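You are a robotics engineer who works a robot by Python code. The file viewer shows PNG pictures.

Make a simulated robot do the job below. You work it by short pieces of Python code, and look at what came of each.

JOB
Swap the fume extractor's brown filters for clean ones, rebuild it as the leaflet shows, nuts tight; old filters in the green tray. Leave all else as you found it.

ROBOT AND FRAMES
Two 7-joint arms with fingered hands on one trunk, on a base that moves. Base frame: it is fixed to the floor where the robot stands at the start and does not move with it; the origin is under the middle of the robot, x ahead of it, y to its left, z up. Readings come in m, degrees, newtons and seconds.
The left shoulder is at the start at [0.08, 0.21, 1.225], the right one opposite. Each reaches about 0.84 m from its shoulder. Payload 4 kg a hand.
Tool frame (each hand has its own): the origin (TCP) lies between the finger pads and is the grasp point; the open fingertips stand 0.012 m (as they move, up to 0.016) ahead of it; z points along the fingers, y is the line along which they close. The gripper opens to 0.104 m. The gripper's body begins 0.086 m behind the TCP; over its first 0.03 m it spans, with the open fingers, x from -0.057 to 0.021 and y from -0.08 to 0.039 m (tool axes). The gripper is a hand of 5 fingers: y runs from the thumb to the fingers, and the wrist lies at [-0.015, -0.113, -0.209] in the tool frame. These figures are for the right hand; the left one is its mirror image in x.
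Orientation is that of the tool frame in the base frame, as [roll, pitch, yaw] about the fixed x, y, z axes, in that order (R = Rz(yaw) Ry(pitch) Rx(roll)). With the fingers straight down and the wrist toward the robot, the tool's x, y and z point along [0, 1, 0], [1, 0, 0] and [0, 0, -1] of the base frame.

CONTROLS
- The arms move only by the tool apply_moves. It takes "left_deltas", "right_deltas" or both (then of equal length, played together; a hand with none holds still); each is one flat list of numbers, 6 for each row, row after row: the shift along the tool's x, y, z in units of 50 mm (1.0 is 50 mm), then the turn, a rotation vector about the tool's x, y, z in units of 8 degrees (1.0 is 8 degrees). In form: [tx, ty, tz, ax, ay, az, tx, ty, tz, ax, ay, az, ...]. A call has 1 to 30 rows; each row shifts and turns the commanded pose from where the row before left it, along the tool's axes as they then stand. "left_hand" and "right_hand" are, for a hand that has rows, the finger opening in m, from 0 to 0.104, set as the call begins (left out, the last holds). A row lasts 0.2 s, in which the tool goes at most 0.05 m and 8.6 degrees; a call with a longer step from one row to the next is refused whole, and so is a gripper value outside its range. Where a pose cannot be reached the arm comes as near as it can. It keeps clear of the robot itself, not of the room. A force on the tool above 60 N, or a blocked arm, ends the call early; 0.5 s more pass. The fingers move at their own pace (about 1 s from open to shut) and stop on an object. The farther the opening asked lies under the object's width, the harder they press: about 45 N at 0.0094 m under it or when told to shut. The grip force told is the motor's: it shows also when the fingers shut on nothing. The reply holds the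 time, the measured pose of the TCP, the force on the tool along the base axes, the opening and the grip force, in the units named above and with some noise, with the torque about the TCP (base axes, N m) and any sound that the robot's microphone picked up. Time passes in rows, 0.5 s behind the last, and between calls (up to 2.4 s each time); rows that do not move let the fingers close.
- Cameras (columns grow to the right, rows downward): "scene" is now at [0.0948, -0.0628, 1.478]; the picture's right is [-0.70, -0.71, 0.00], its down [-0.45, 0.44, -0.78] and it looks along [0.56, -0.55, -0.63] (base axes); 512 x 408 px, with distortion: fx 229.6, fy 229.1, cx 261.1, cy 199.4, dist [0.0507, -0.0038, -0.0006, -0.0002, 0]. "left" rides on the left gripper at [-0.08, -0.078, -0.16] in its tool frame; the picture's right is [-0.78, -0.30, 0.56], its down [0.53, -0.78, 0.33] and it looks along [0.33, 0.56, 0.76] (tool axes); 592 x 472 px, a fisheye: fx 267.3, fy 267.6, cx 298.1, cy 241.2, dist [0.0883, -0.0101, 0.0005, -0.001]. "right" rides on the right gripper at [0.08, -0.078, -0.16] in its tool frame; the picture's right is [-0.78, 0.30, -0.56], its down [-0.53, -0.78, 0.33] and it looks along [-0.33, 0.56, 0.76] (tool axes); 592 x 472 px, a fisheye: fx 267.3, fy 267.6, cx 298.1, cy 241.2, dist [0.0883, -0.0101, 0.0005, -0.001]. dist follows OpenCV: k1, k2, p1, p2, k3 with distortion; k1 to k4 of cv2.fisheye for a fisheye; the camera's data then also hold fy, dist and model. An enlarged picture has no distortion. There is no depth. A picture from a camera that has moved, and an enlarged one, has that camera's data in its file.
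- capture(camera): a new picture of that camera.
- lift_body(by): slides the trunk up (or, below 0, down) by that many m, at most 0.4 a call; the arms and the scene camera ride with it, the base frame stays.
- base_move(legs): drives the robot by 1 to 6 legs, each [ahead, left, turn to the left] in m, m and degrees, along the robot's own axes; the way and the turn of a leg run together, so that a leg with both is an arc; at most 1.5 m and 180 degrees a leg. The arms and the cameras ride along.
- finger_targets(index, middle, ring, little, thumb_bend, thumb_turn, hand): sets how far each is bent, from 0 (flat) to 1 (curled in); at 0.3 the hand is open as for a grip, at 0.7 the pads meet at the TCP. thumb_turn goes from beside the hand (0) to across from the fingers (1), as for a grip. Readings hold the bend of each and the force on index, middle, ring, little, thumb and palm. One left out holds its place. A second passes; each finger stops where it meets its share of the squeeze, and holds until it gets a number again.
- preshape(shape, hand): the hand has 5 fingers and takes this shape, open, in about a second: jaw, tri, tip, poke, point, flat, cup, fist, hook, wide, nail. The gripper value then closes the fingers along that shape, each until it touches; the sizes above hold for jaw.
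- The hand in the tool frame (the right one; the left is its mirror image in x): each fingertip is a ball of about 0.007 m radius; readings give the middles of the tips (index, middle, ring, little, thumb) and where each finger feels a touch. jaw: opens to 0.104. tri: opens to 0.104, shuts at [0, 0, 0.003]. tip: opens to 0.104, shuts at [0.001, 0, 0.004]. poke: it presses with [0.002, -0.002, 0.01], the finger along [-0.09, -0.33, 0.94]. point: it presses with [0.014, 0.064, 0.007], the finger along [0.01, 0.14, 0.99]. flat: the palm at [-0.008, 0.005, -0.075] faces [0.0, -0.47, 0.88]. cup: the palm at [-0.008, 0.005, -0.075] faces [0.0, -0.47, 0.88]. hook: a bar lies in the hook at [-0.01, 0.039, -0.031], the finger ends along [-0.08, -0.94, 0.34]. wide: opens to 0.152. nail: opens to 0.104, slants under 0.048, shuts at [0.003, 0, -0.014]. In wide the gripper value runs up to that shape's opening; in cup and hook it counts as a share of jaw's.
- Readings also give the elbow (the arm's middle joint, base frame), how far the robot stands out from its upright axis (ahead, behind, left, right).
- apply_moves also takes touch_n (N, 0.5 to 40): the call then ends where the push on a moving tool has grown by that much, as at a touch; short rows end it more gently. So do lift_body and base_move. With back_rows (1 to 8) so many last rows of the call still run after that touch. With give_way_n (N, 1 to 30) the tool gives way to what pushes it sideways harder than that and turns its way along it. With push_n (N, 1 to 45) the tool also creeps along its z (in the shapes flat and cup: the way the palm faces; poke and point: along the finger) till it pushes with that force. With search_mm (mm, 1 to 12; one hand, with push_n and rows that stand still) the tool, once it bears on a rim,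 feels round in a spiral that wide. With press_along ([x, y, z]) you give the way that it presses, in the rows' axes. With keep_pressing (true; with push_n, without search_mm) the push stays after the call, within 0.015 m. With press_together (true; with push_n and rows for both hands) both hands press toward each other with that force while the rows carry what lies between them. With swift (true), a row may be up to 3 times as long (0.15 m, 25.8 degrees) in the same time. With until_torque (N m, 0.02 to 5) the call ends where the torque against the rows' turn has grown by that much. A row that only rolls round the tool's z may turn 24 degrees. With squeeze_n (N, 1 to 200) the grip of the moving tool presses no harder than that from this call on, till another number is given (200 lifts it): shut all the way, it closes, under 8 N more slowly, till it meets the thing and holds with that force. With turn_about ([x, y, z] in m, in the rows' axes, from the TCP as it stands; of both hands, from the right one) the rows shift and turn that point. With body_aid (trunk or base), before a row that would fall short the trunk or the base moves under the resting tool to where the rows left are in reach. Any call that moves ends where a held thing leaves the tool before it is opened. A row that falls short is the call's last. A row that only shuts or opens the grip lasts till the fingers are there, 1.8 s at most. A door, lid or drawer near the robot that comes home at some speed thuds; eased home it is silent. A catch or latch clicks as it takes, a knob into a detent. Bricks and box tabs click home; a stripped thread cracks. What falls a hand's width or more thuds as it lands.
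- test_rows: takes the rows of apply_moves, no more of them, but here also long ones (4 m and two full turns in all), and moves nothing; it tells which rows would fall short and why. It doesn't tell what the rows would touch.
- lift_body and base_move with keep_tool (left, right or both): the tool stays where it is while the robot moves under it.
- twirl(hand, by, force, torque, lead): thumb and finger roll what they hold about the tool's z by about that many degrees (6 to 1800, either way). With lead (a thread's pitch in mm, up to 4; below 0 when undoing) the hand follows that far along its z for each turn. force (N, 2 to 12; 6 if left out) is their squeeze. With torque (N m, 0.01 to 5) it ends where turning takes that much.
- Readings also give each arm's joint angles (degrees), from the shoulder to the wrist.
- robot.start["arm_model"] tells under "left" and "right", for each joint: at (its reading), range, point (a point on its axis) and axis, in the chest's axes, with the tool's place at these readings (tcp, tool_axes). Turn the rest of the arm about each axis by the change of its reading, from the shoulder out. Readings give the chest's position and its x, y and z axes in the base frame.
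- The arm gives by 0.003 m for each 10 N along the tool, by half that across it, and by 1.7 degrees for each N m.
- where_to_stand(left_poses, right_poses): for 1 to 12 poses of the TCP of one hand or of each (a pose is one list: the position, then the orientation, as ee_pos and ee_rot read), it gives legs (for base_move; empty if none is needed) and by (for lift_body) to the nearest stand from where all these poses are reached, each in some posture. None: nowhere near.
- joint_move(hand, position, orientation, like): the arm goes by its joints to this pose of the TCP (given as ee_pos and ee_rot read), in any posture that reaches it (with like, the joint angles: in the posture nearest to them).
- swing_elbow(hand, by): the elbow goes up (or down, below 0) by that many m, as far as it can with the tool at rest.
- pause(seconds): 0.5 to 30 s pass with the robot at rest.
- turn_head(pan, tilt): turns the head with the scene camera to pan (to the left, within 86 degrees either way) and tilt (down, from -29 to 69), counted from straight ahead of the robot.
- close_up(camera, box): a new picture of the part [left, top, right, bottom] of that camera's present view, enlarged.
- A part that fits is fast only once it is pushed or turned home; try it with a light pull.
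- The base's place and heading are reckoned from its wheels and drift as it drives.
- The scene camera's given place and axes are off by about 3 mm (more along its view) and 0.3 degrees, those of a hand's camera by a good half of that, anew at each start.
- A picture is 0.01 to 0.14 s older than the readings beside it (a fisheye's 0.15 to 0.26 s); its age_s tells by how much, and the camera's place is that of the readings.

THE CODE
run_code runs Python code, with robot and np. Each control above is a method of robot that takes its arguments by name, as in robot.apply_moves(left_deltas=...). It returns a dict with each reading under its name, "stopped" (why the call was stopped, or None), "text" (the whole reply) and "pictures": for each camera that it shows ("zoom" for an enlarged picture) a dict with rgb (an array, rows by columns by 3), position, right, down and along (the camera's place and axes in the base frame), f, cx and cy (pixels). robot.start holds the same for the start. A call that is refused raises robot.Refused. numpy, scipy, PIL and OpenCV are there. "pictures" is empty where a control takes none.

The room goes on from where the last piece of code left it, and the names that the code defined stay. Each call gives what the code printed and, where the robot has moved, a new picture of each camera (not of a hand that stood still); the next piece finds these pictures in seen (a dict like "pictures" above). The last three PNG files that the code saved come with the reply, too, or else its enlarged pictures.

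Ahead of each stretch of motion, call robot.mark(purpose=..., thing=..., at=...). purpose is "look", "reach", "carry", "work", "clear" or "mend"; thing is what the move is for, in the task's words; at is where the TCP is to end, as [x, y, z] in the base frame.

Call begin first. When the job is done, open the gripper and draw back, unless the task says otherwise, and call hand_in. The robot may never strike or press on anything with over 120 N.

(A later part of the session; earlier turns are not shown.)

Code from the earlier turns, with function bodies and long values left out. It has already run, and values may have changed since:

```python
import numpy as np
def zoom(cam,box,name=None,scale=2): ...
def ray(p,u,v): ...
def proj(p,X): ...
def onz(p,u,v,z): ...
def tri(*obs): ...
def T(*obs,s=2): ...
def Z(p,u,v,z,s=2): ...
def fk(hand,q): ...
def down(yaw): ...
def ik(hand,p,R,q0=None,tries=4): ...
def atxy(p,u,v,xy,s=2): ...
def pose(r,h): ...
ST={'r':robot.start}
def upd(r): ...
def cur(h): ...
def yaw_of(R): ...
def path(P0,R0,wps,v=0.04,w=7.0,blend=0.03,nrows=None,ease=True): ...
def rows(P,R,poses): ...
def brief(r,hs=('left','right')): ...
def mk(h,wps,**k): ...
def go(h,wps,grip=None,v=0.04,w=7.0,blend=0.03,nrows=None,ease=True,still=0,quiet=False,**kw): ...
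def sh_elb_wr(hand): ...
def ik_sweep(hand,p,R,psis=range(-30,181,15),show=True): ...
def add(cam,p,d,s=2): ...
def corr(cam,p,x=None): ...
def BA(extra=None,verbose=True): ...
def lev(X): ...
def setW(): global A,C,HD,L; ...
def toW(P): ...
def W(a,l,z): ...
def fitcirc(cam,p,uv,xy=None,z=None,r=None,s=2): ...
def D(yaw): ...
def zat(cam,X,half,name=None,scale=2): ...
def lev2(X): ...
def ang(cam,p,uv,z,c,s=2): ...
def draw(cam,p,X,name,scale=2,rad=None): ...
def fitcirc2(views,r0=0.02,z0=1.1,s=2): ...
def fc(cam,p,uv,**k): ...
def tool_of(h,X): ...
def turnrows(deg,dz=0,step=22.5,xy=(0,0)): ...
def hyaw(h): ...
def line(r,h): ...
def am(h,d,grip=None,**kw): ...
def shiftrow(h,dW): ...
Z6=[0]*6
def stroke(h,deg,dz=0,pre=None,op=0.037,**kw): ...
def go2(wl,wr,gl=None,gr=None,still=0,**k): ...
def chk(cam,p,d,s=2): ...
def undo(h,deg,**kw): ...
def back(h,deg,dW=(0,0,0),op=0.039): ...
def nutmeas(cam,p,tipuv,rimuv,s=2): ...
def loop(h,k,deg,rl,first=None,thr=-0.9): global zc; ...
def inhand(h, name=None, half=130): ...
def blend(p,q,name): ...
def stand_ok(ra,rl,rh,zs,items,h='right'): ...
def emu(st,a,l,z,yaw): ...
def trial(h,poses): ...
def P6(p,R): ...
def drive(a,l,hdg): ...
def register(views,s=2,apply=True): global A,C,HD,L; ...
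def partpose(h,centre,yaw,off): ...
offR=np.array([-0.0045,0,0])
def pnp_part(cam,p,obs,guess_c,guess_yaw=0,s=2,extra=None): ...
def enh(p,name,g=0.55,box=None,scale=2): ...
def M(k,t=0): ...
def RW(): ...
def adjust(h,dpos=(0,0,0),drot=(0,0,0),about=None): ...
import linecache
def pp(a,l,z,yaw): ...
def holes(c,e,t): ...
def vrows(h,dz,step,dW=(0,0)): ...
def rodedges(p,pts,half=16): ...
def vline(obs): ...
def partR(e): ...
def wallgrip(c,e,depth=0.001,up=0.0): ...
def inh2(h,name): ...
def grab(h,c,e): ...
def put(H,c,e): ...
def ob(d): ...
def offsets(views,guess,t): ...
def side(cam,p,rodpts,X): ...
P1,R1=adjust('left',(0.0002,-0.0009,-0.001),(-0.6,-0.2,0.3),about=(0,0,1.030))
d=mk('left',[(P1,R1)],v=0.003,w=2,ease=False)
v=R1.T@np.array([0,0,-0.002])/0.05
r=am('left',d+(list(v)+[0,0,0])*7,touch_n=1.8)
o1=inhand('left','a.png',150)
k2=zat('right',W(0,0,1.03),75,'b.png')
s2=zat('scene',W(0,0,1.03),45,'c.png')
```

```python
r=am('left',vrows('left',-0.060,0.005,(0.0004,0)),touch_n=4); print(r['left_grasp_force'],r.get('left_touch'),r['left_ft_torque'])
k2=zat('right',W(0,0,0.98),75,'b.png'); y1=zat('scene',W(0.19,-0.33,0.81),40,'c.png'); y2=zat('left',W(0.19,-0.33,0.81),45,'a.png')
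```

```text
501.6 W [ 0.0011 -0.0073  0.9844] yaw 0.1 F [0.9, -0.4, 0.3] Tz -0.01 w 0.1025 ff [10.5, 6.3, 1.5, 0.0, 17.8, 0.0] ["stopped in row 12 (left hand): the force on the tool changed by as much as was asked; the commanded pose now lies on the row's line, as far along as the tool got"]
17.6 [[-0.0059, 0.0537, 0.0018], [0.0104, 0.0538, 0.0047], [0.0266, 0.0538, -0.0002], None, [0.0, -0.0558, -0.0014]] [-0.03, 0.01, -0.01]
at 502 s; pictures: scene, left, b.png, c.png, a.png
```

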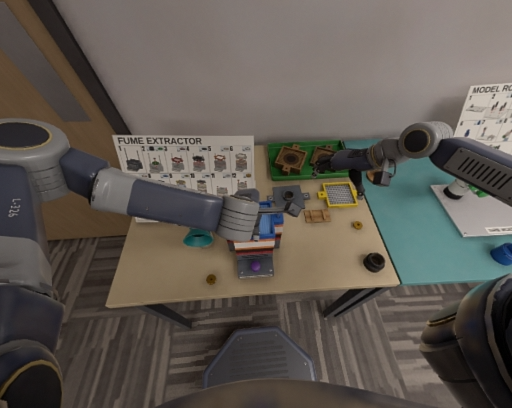

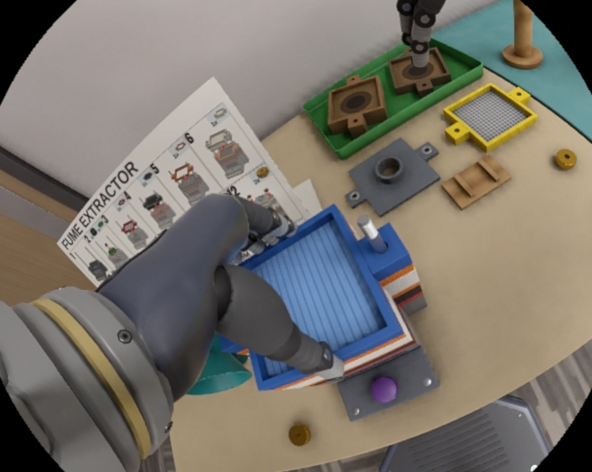

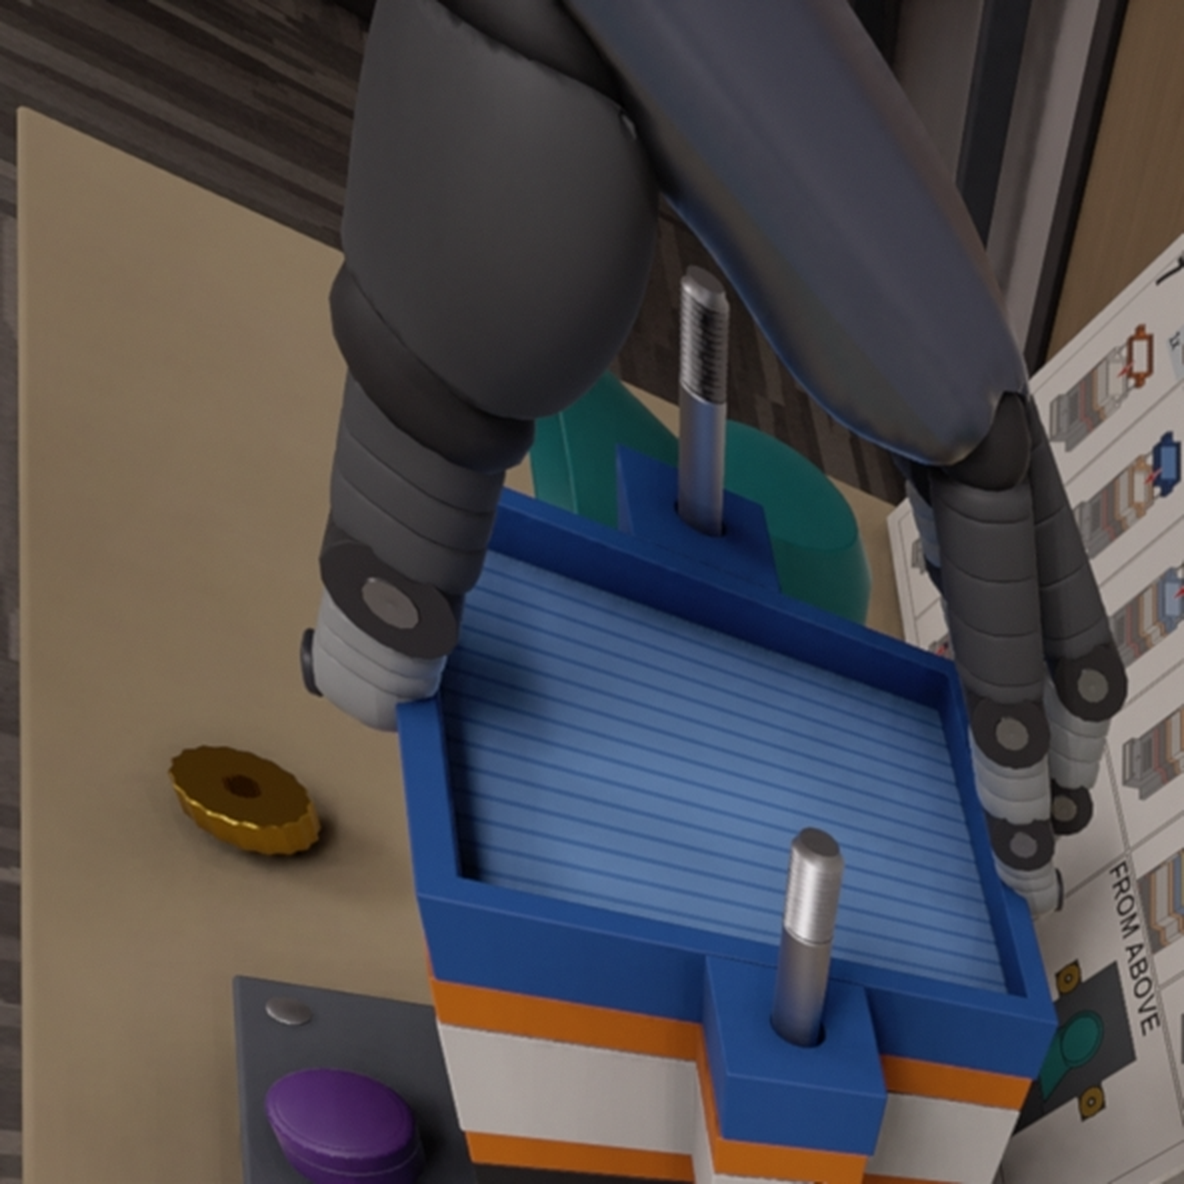

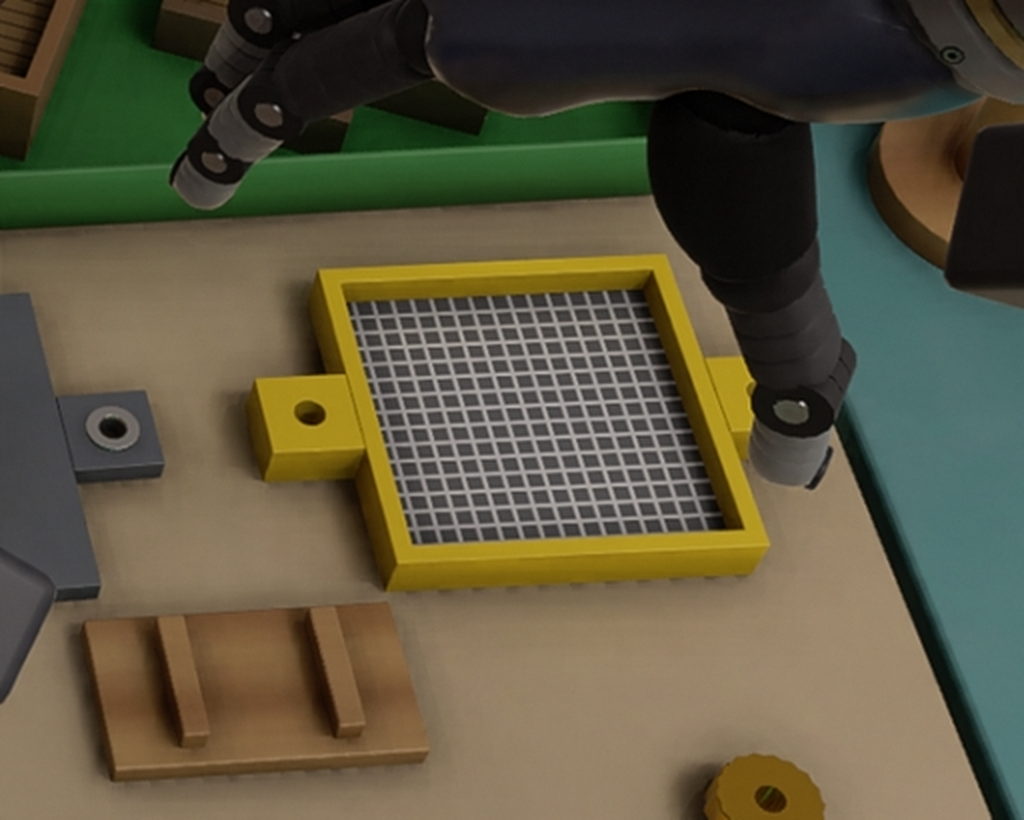

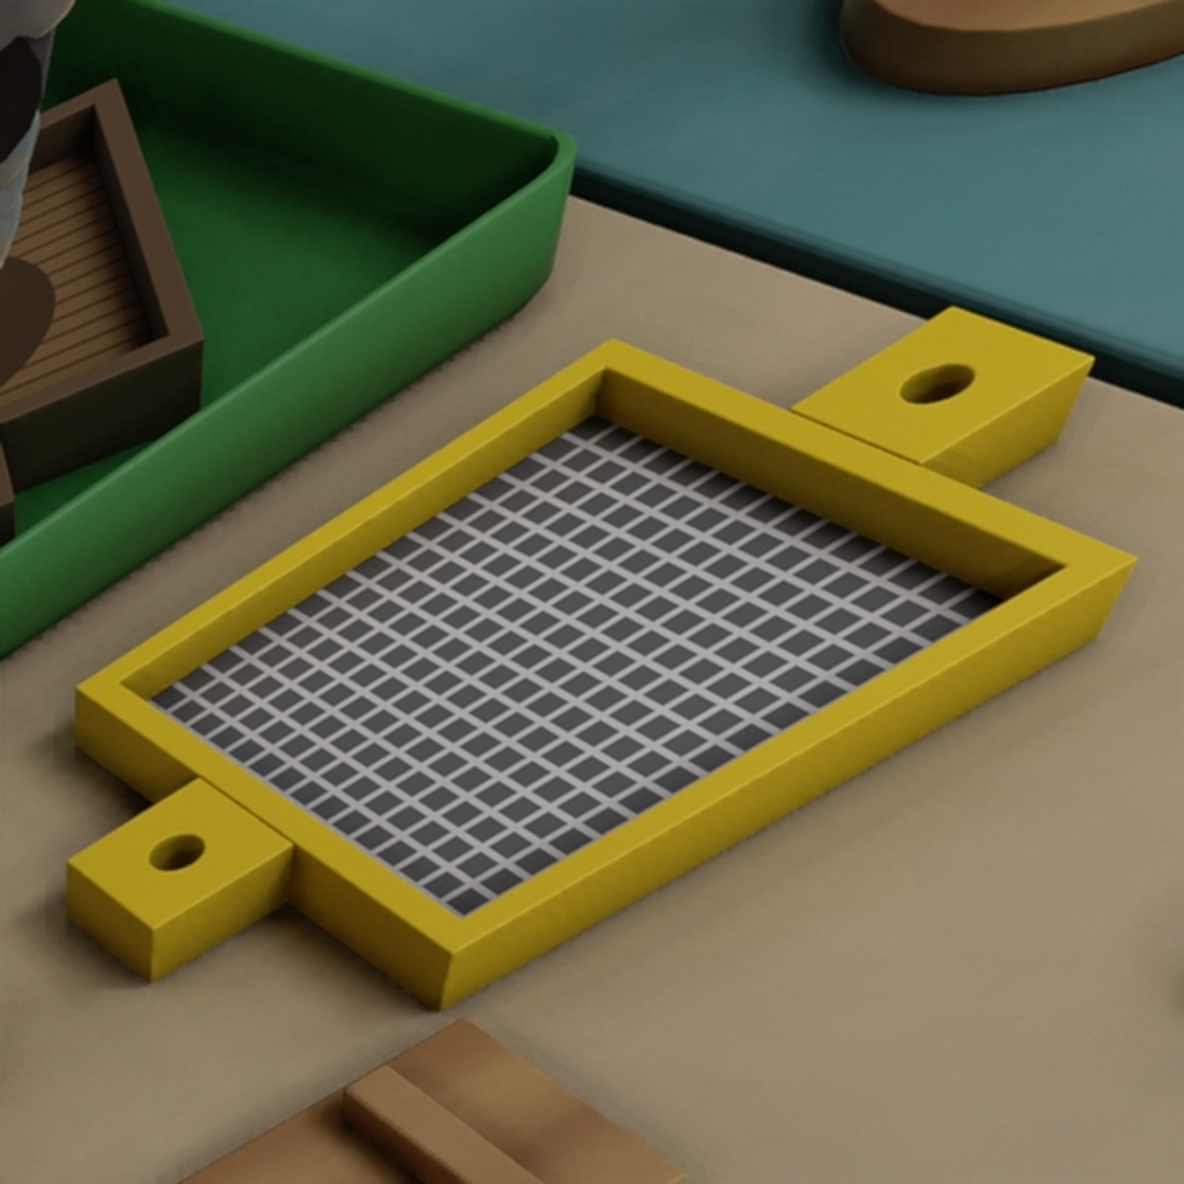

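```python
T_=0.017
yl=ob(dict(hL=(177,852),hR=(937,384),FL=(453,954),FR=(1136,559),BL=(76,689),BR=(612,337),eLF=(152,931),eLB=(67,863),iLF=(291,845),iLB=(201,778),eRF=(1094,358),eRB=(951,306)))
ys=ob(dict(hL=(310,413),FL=(398,564),FR=(767,547),BL=(318,269),BR=(665,254),eLF=(273,453),eLB=(256,379)))
print(pnp_part('left',y2,yl,(0.19,-0.337,0.817),0)); print(pnp_part('scene',y1,ys,(0.19,-0.337,0.817),0))
res=pnp_part('left',y2,yl,(0.19,-0.337,0.817),0,extra=[('scene',y1,ys)]); print(res)
robot.mark(purpose='clear',thing='blue filter',at=W(0.07,0.24,1.03).tolist())
am('left',Z6*2,0.122)
P,R=cur('left')
yc=np.array([0.189,-0.3375,0.817])
pre=partpose('right',W(yc[0],yc[1],0.85),res[1][2],offR)
robot.mark(purpose='reach',thing='yellow mesh frame',at=(pre[0]-[0,0,0.038]).tolist())
r=go2([(P+[0,0,0.075],D(0)),(W(0.03,0.12,1.07),D(-22)),(W(0.07,0.24,1.03),D(-50))],[(W(0.17,-0.32,0.93),D(8)),pre],gr=0.122,v=0.03,blend=0.025)
w1=inhand('right','a.png',170); l1=zat('left',W(0,0,1.0),75,'b.png')
```

```text
(array([ 0.1883, -0.3381,  0.816 ]), array([-0.3218,  0.1484, -0.4386]), array([0.37, 0.17, 0.44, 0.22, 0.13, 0.18, 0.27, 0.38, 0.66, 0.23, 0.12,
       0.06]))
(array([ 0.1905, -0.3367,  0.8133]), array([ 0.1149, -0.4833, -0.2294]), array([0.14, 0.33, 0.19, 0.09, 0.15, 0.36, 0.3 ]))
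(array([ 0.1849, -0.3344,  0.8205]), array([ 0.4076,  0.2581, -0.1103]), array([1.02, 0.23, 0.49, 0.65, 1.59, 0.65, 0.53, 1.37, 0.16, 1.12, 0.31,
       0.28, 0.63, 0.8 , 2.1 , 0.45, 0.98, 0.91, 0.19]))
503.2 W [ 0.0004 -0.0063  0.9829] yaw 0.1 F [0.5, -0.2, 0.2] Tz 0.01 w 0.1225 ff [0.1, 0.0, 0.0, 0.0, 0.0, 0.0] 
t 506.8 stopped: None
  left pos [ 0.6953 -0.3742  1.0283] ('W', array([0.0702, 0.2399, 1.0283])) rot [-179.9, 0.3, 21.9] F [0.0, -0.6, 1.2] T [-0.02, -0.03, -0.03] w 0.1225 g 0.0 ff [0.1, 0.0, 0.1, 0.0, 0.0, 0.1] q [64.3, 88.4, -100.0, 94.4, 104.9, -46.4, -28.8]
  right pos [ 0.6305 -0.9555  0.8502] ('W', array([ 0.1911, -0.3324,  0.8502])) rot [179.8, -0.2, 71.6] F [-0.1, 1.4, 0.2] T [-0.01, -0.01, 0.03] w 0.1203 g 0.0 ff [0.0, 0.0, 0.1, 0.0, 0.0, 0.0] q [53.3, 69.1, -110.6, 60.9, 60.4, -27.6, 29.9]
  note: left joints allow a turn about the tool's z of: [150.0, -20.0] | right joints allow a turn about the tool's z of: [100.0, 0.0]
at 507 s; pictures: scene, right, left, a.png, b.png
```

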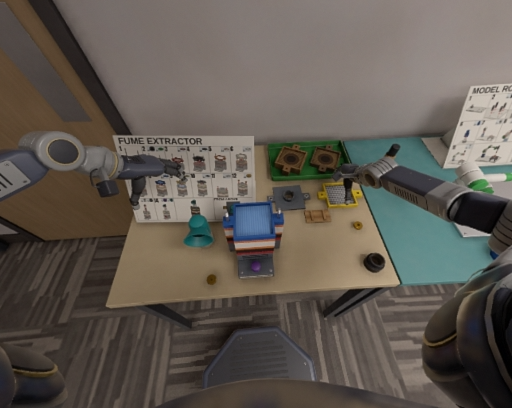

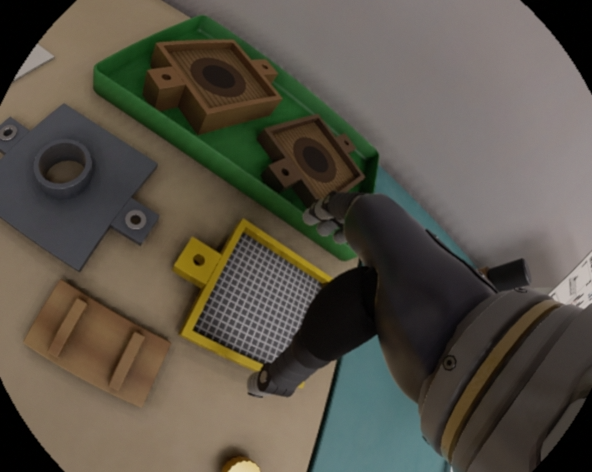

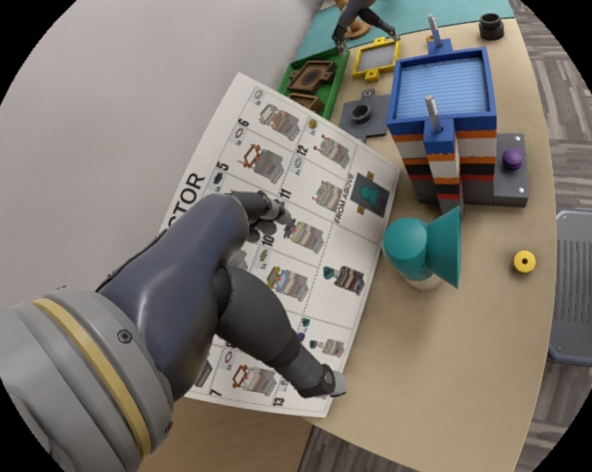

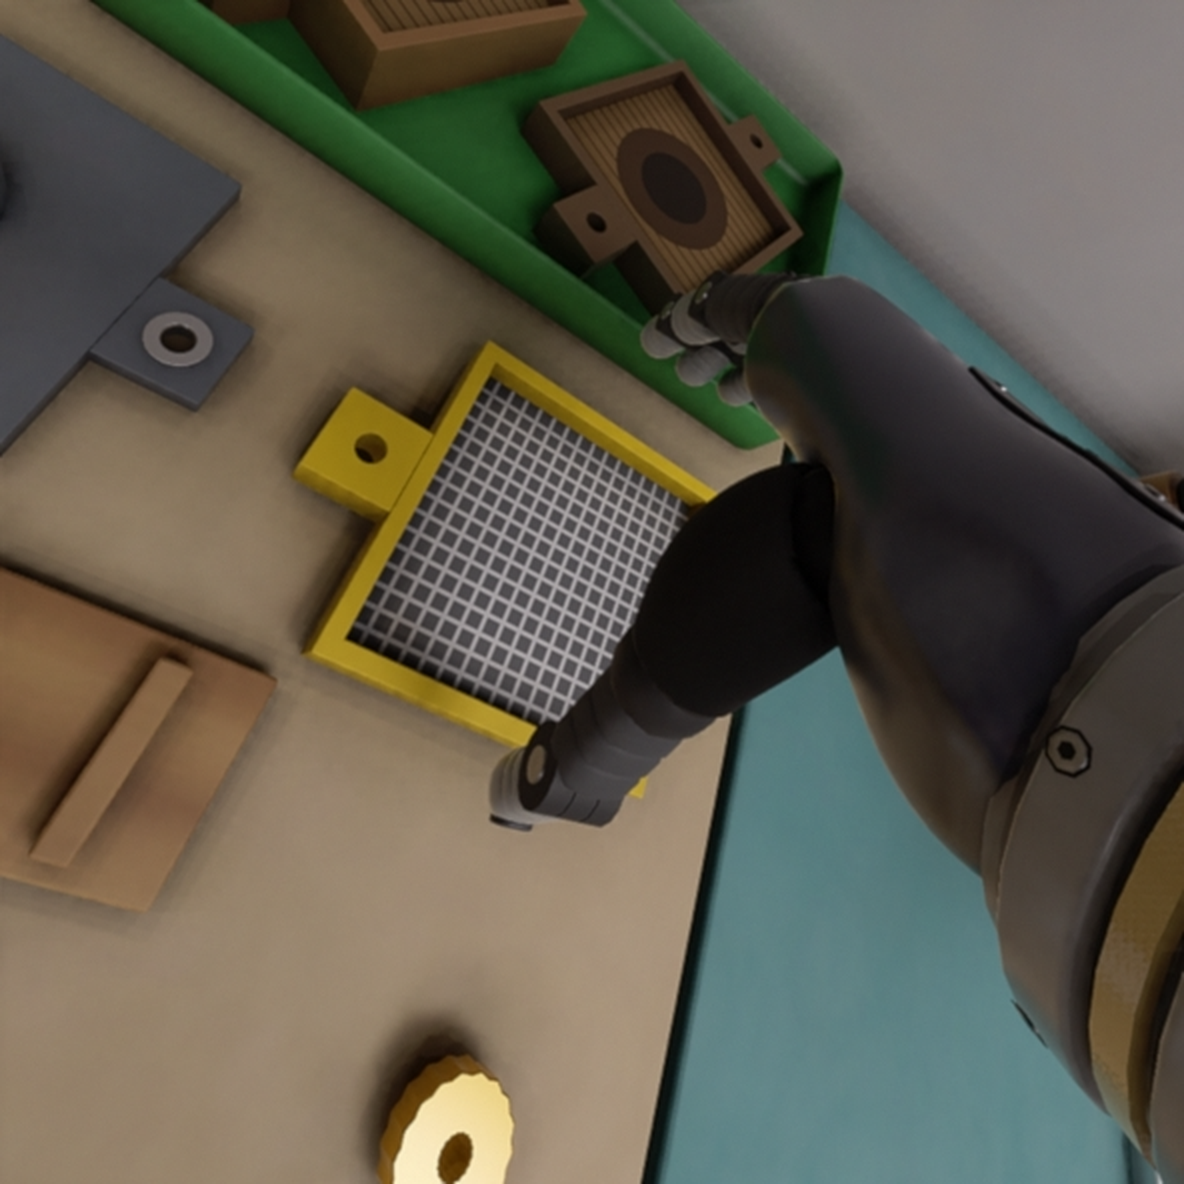

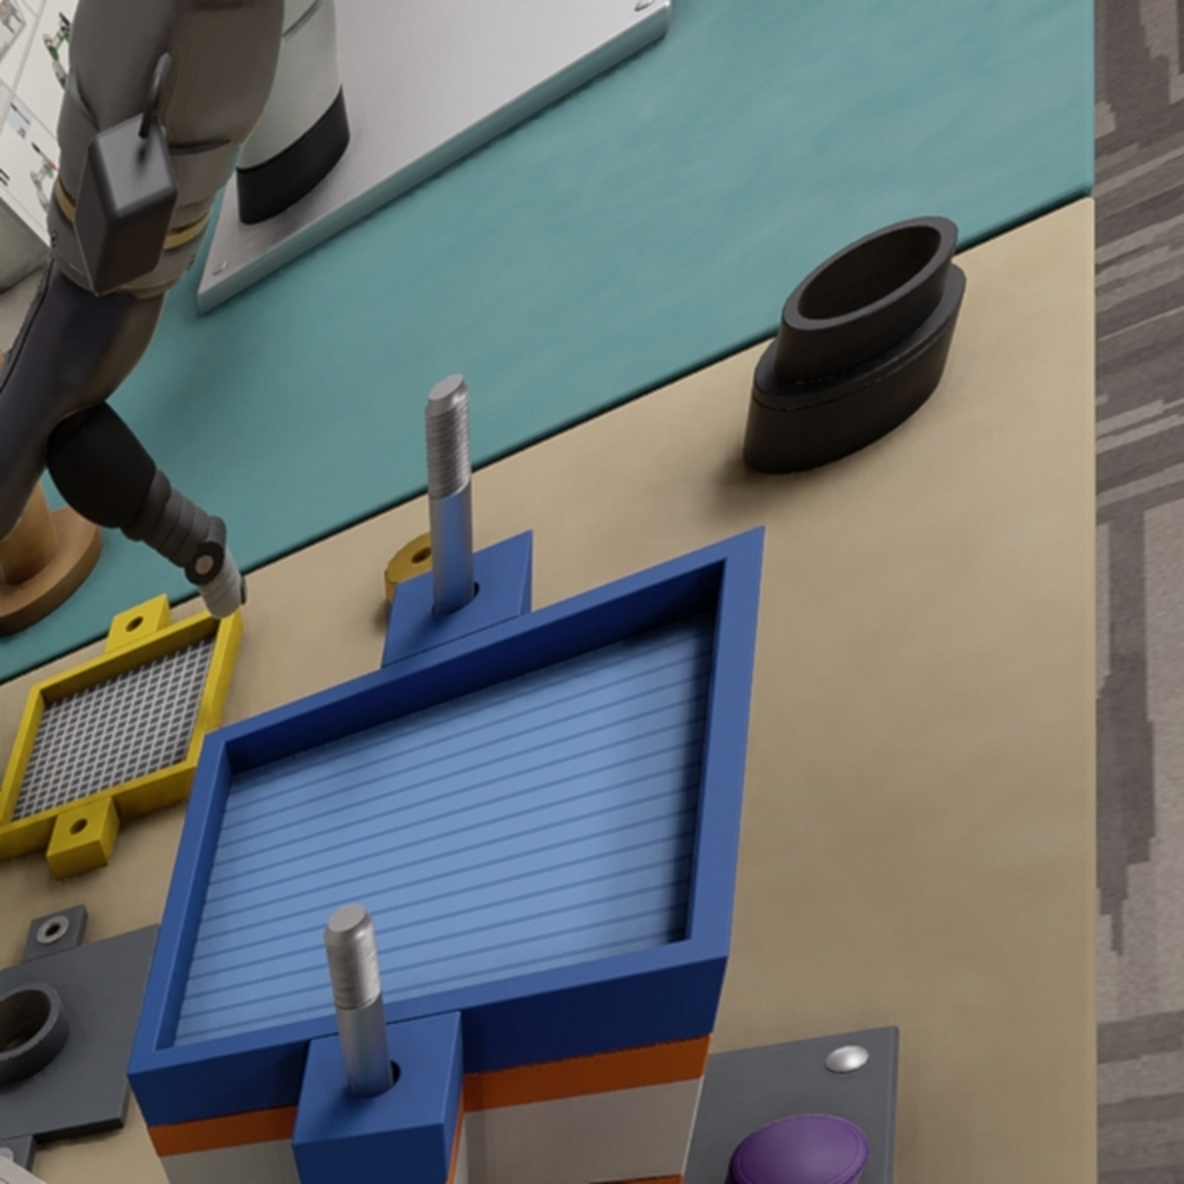

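```python
res=pnp_part('right',w1,ob(dict(hL=(370,448),BL=(492,341),FL=(322,648),FR=(643,797),eLB=(354,389),eLF=(305,463),iLB=(434,434),iLF=(390,510))),yc,0); print(res)
q=corr('right',w1); print([toW(Z(q,*uv,0.8165))[:2] for uv in [(370,448),(492,341),(322,648),(643,797)]])
G=partpose('right',W(res[0][0],res[0][1],0.8122),-0.2,np.array([-0.0045,0.0003,0]))
r=go('right',[G],v=0.01,still=1); print(toW(G[0]))
w1=inhand('right','a.png',170)
```

```text
(array([ 0.1894, -0.3356,  0.8138]), array([-0.4763,  0.2892, -0.3266]), array([0.9 , 0.89, 1.76, 0.57, 0.77, 0.5 , 0.73, 0.87]))
[array([ 0.188 , -0.2657]), array([ 0.2429, -0.2814]), array([ 0.1355, -0.2816]), array([ 0.1335, -0.3887])]
t 508.3 stopped: None
  right pos [ 0.6279 -0.9547  0.8129] ('W', array([ 0.1884, -0.3324,  0.8129])) rot [179.8, -0.2, 71.6] F [1.1, 0.3, 0.2] T [0.01, -0.03, 0.0] w 0.1203 g 0.1 ff [0.1, 0.0, 0.1, 0.0, 0.0, 0.1] q [51.3, 64.3, -110.7, 54.9, 59.3, -23.9, 28.0]
  note: right joints allow a turn about the tool's z of: [100.0, 0.0]
[ 0.1891 -0.3311  0.8122]
at 508 s; pictures: scene, right, a.png
```

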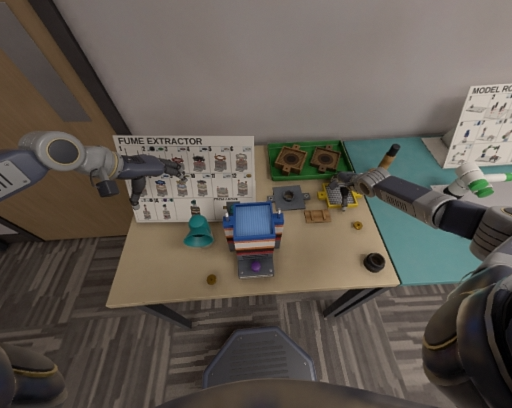

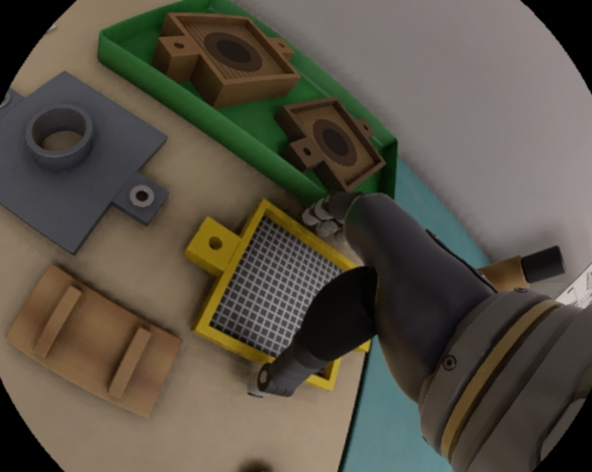

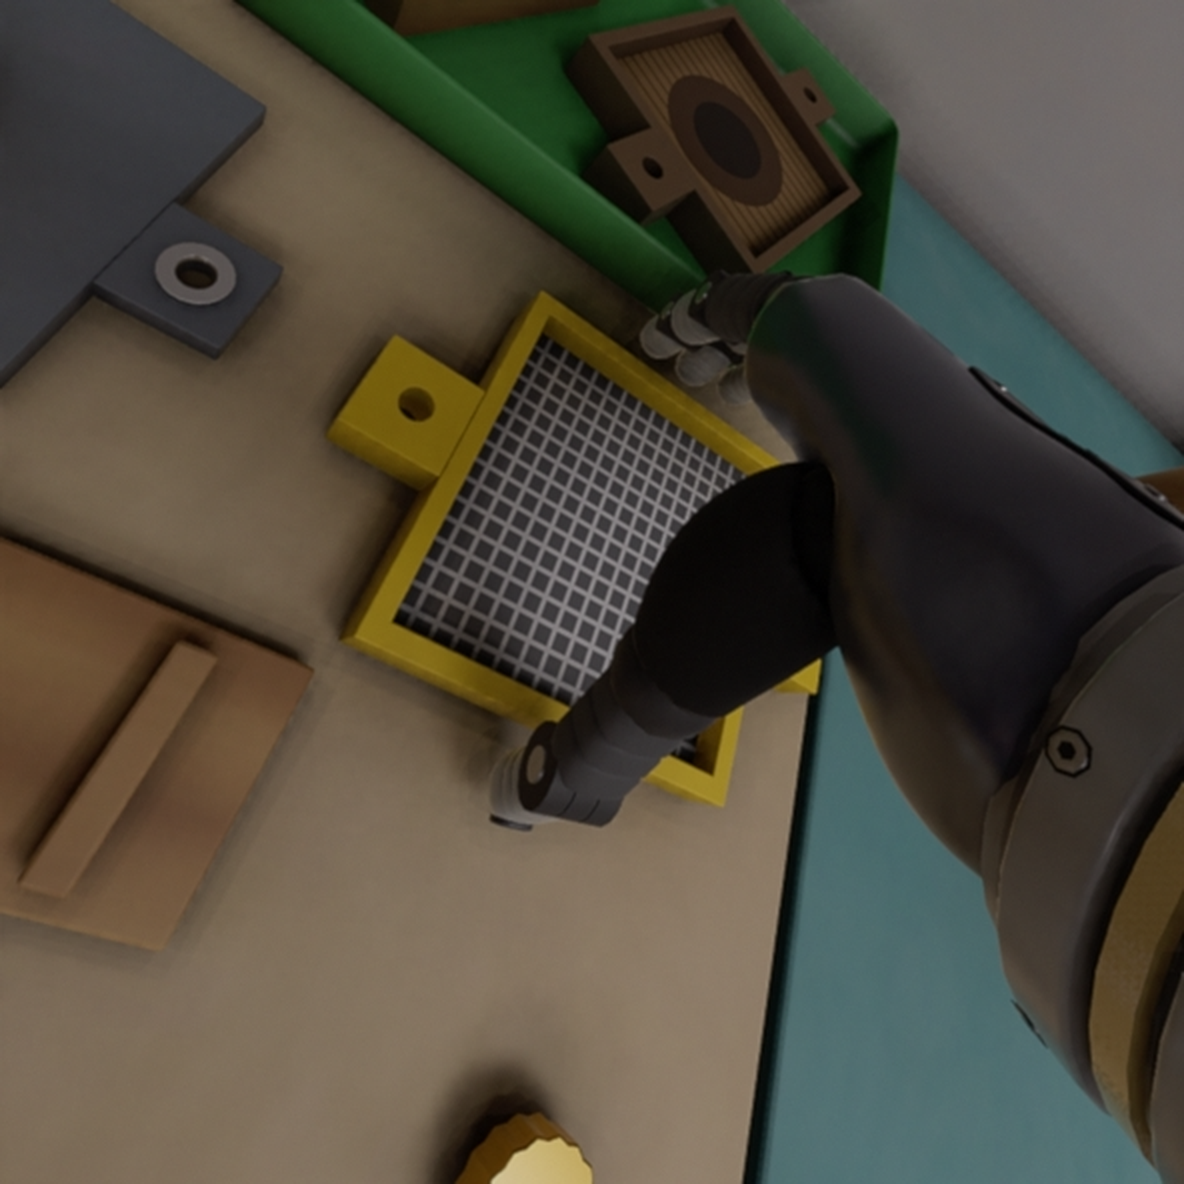

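```python
yp=dict(hL=(416,404),BL=(541,291),FL=(358,639),FR=(723,806),eLB=(396,335),eLF=(339,421),iLB=(485,391),iLF=(439,477),eRF=(816,694))
res=pnp_part('right',w1,ob(yp),yc,0); print(res, grab('right',res[0],res[1])[0])
q=corr('left',y2)
for a_,b_ in [((453,954),(441,1008)),((152,931),(151,981)),((1136,559),(1096,637)),((612,368),(598,414))]:
    Xb=Z(q,*b_,0.80); o,d=ray(q,(a_[0]+.5)/2-.5,(a_[1]+.5)/2-.5); tt=((Xb[:2]-o[:2])@d[:2])/(d[:2]@d[:2]); print('height',(o+tt*d)[2]-0.8)
print(ST['r']['right_fingertips'])
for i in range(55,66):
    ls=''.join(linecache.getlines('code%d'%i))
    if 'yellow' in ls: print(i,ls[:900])
```

```text
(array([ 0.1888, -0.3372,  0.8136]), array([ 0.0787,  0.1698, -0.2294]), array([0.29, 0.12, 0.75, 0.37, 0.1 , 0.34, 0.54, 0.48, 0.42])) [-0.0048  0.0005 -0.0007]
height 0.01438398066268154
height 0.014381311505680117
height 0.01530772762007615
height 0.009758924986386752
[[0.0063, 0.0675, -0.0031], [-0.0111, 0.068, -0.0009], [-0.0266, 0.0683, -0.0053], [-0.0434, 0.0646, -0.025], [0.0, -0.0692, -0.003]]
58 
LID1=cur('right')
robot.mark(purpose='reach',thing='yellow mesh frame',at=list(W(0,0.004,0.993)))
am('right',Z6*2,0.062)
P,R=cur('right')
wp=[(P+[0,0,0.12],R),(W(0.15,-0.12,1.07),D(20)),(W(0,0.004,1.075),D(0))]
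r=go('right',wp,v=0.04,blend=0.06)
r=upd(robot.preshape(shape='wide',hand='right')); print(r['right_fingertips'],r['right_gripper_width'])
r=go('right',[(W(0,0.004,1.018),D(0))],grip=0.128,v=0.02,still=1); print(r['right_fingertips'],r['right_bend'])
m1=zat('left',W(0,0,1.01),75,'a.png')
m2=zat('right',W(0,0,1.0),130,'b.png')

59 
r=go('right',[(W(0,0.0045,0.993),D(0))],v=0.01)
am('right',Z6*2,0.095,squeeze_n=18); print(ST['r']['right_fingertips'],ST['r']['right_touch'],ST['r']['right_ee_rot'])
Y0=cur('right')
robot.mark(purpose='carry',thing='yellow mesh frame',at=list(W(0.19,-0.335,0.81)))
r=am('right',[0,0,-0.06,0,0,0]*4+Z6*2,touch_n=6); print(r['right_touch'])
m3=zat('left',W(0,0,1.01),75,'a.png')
at 508 s; pictures: none, as the robot has not moved
```

```python
T_=0.0145
r=am('right',shiftrow('right',(0.0003,0,-0.0022))+Z6)
r=am('right',Z6*2,0.095,squeeze_n=18); print(r['right_grasp_force'],r.get('right_touch'),r['right_fingertips'],r['right_bend'])
w1=inhand('right','a.png',170)
```

```text
509.1 W [ 0.1883 -0.3323  0.8087] yaw -0.0 F [0.0, -0.1, -0.6] Tz 0.0 w 0.1203 ff [0.0, 0.0, 0.0, 0.0, 0.1, 0.0] 
510.2 W [ 0.1886 -0.3332  0.8118] yaw -0.1 F [1.0, -0.3, 3.8] Tz -0.05 w 0.1011 ff [11.2, 4.3, 2.1, 0.0, 17.8, 0.0] 
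17.8 [[0.0056, 0.0564, -0.0058], [-0.0107, 0.0554, 0.0023], [-0.0264, 0.0563, -0.0017], None, [-0.0003, -0.0537, -0.0049]] [[0.0056, 0.0616, 0.0012], [-0.0107, 0.0603, 0.0024], [-0.0268, 0.061, -0.0014], [-0.0417, 0.0515, -0.017], [0.0005, -0.06, 0.0019]] [0.29, 0.29, 0.29, 0.35, 0.35, 0.97]
at 510 s; pictures: scene, right, a.png
```

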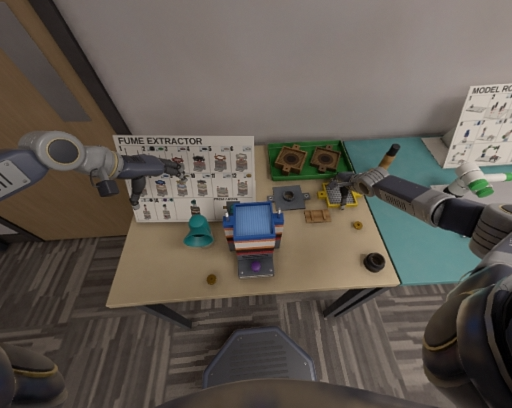

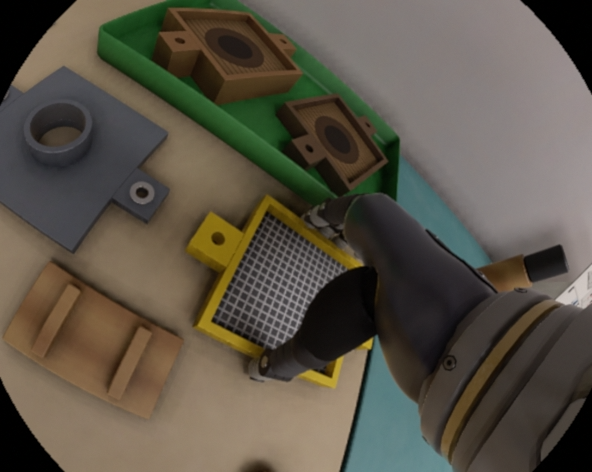

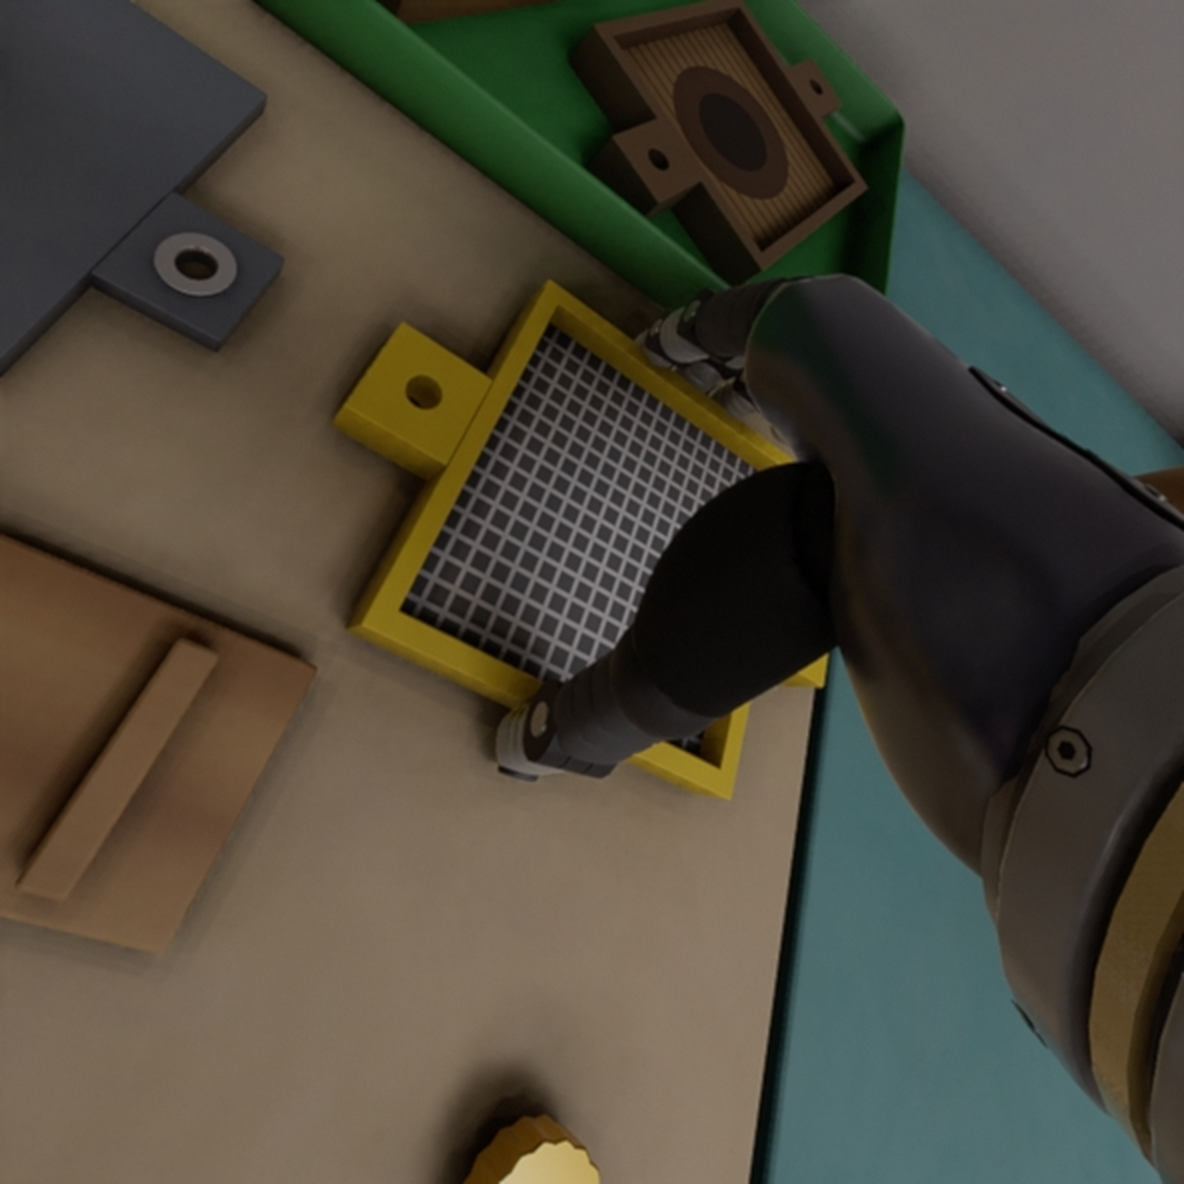

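```python
yp=dict(hL=(423,392),BL=(549,280),FL=(364,627),FR=(730,799),eLB=(402,323),eLF=(344,409),iLB=(492,380),iLF=(446,466),eRF=(823,687))
res=pnp_part('right',w1,ob(yp),yc,0); print(res)
H=grab('right',res[0],(0,0,res[1][2])); print(H[0])
robot.mark(purpose='carry',thing='yellow mesh frame',at=put(H,(0,0,0.997),(0,0,0.4))[0].tolist())
r=am('right',[0,0,-0.04,0,0,0]*2+[0,0,-0.07,0,0,0]*2); print(r['right_grasp_force'],r.get('right_touch'))
if r['right_grasp_force']>14 and r['right_touch'][4][2]<-0.001:
    wp=[put(H,(0.18,-0.335,0.88),(0,0,0)),put(H,(0.03,-0.175,1.06),(1,0,0.4)),put(H,(0,0,1.06),(2,0,0.4)),put(H,(0,0,1.0465),(2,0,0.4))]
    d=mk('right',wp,v=0.03,blend=0.02); t=robot.test_rows(right_deltas=d)['text']; print(len(d)//6,t[:200])
    if 'every row' in t:
        r=go('right',wp,v=0.03,blend=0.02); print(r.get('right_touch'))
        w2=inhand('right','a.png',150); l2=zat('left',W(0,0,1.03),75,'b.png'); s2=zat('scene',W(0,0,1.03),45,'c.png')
```

```text
(array([ 0.1916, -0.3362,  0.8144]), array([-0.2903, -0.0331, -0.4603]), array([0.31, 0.23, 0.68, 0.26, 0.17, 0.31, 0.51, 0.4 , 0.27]))
[-0.0031  0.0029 -0.0026]
511.3 W [ 0.1889 -0.3317  0.8209] yaw -0.1 F [-0.2, -1.0, -1.1] Tz 0.02 w 0.1015 ff [11.6, 4.5, 2.4, 0.0, 18.3, 0.0] 
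18.0 [[0.0063, 0.0563, -0.0059], [-0.0106, 0.0562, 0.0013], [-0.0272, 0.056, -0.0027], None, [0.0002, -0.0542, -0.0042]]
20 every row is in reach
right fingertips at the last pose, as now bent (base frame): [[0.611, -0.589, 1.043], [0.605, -0.605, 1.042], [0.6, -0.621, 1.044], [0.587, -0.633, 1.059], [0.493, -0.558, 1.043]
t 516.5 stopped: None
  right pos [ 0.5509 -0.5763  1.0448] ('W', array([-0.0035,  0.0027,  1.0448])) rot [-179.9, -1.6, 72.4] F [-0.3, -0.3, -0.5] T [0.0, 0.01, 0.0] w 0.101 g 17.5 ff [10.2, 4.4, 2.5, 0.0, 16.8, 0.0] q [19.6, 83.2, -94.6, 115.0, 44.9, -91.6, 96.8]
  note: right joints allow a turn about the tool's z of: [90.0, -240.0]
[[0.0063, 0.0561, -0.0059], [-0.0108, 0.0558, 0.0028], [-0.0274, 0.0559, -0.001], None, [0.0004, -0.0535, -0.0036]]
at 516 s; pictures: scene, right, a.png, b.png, c.png
```

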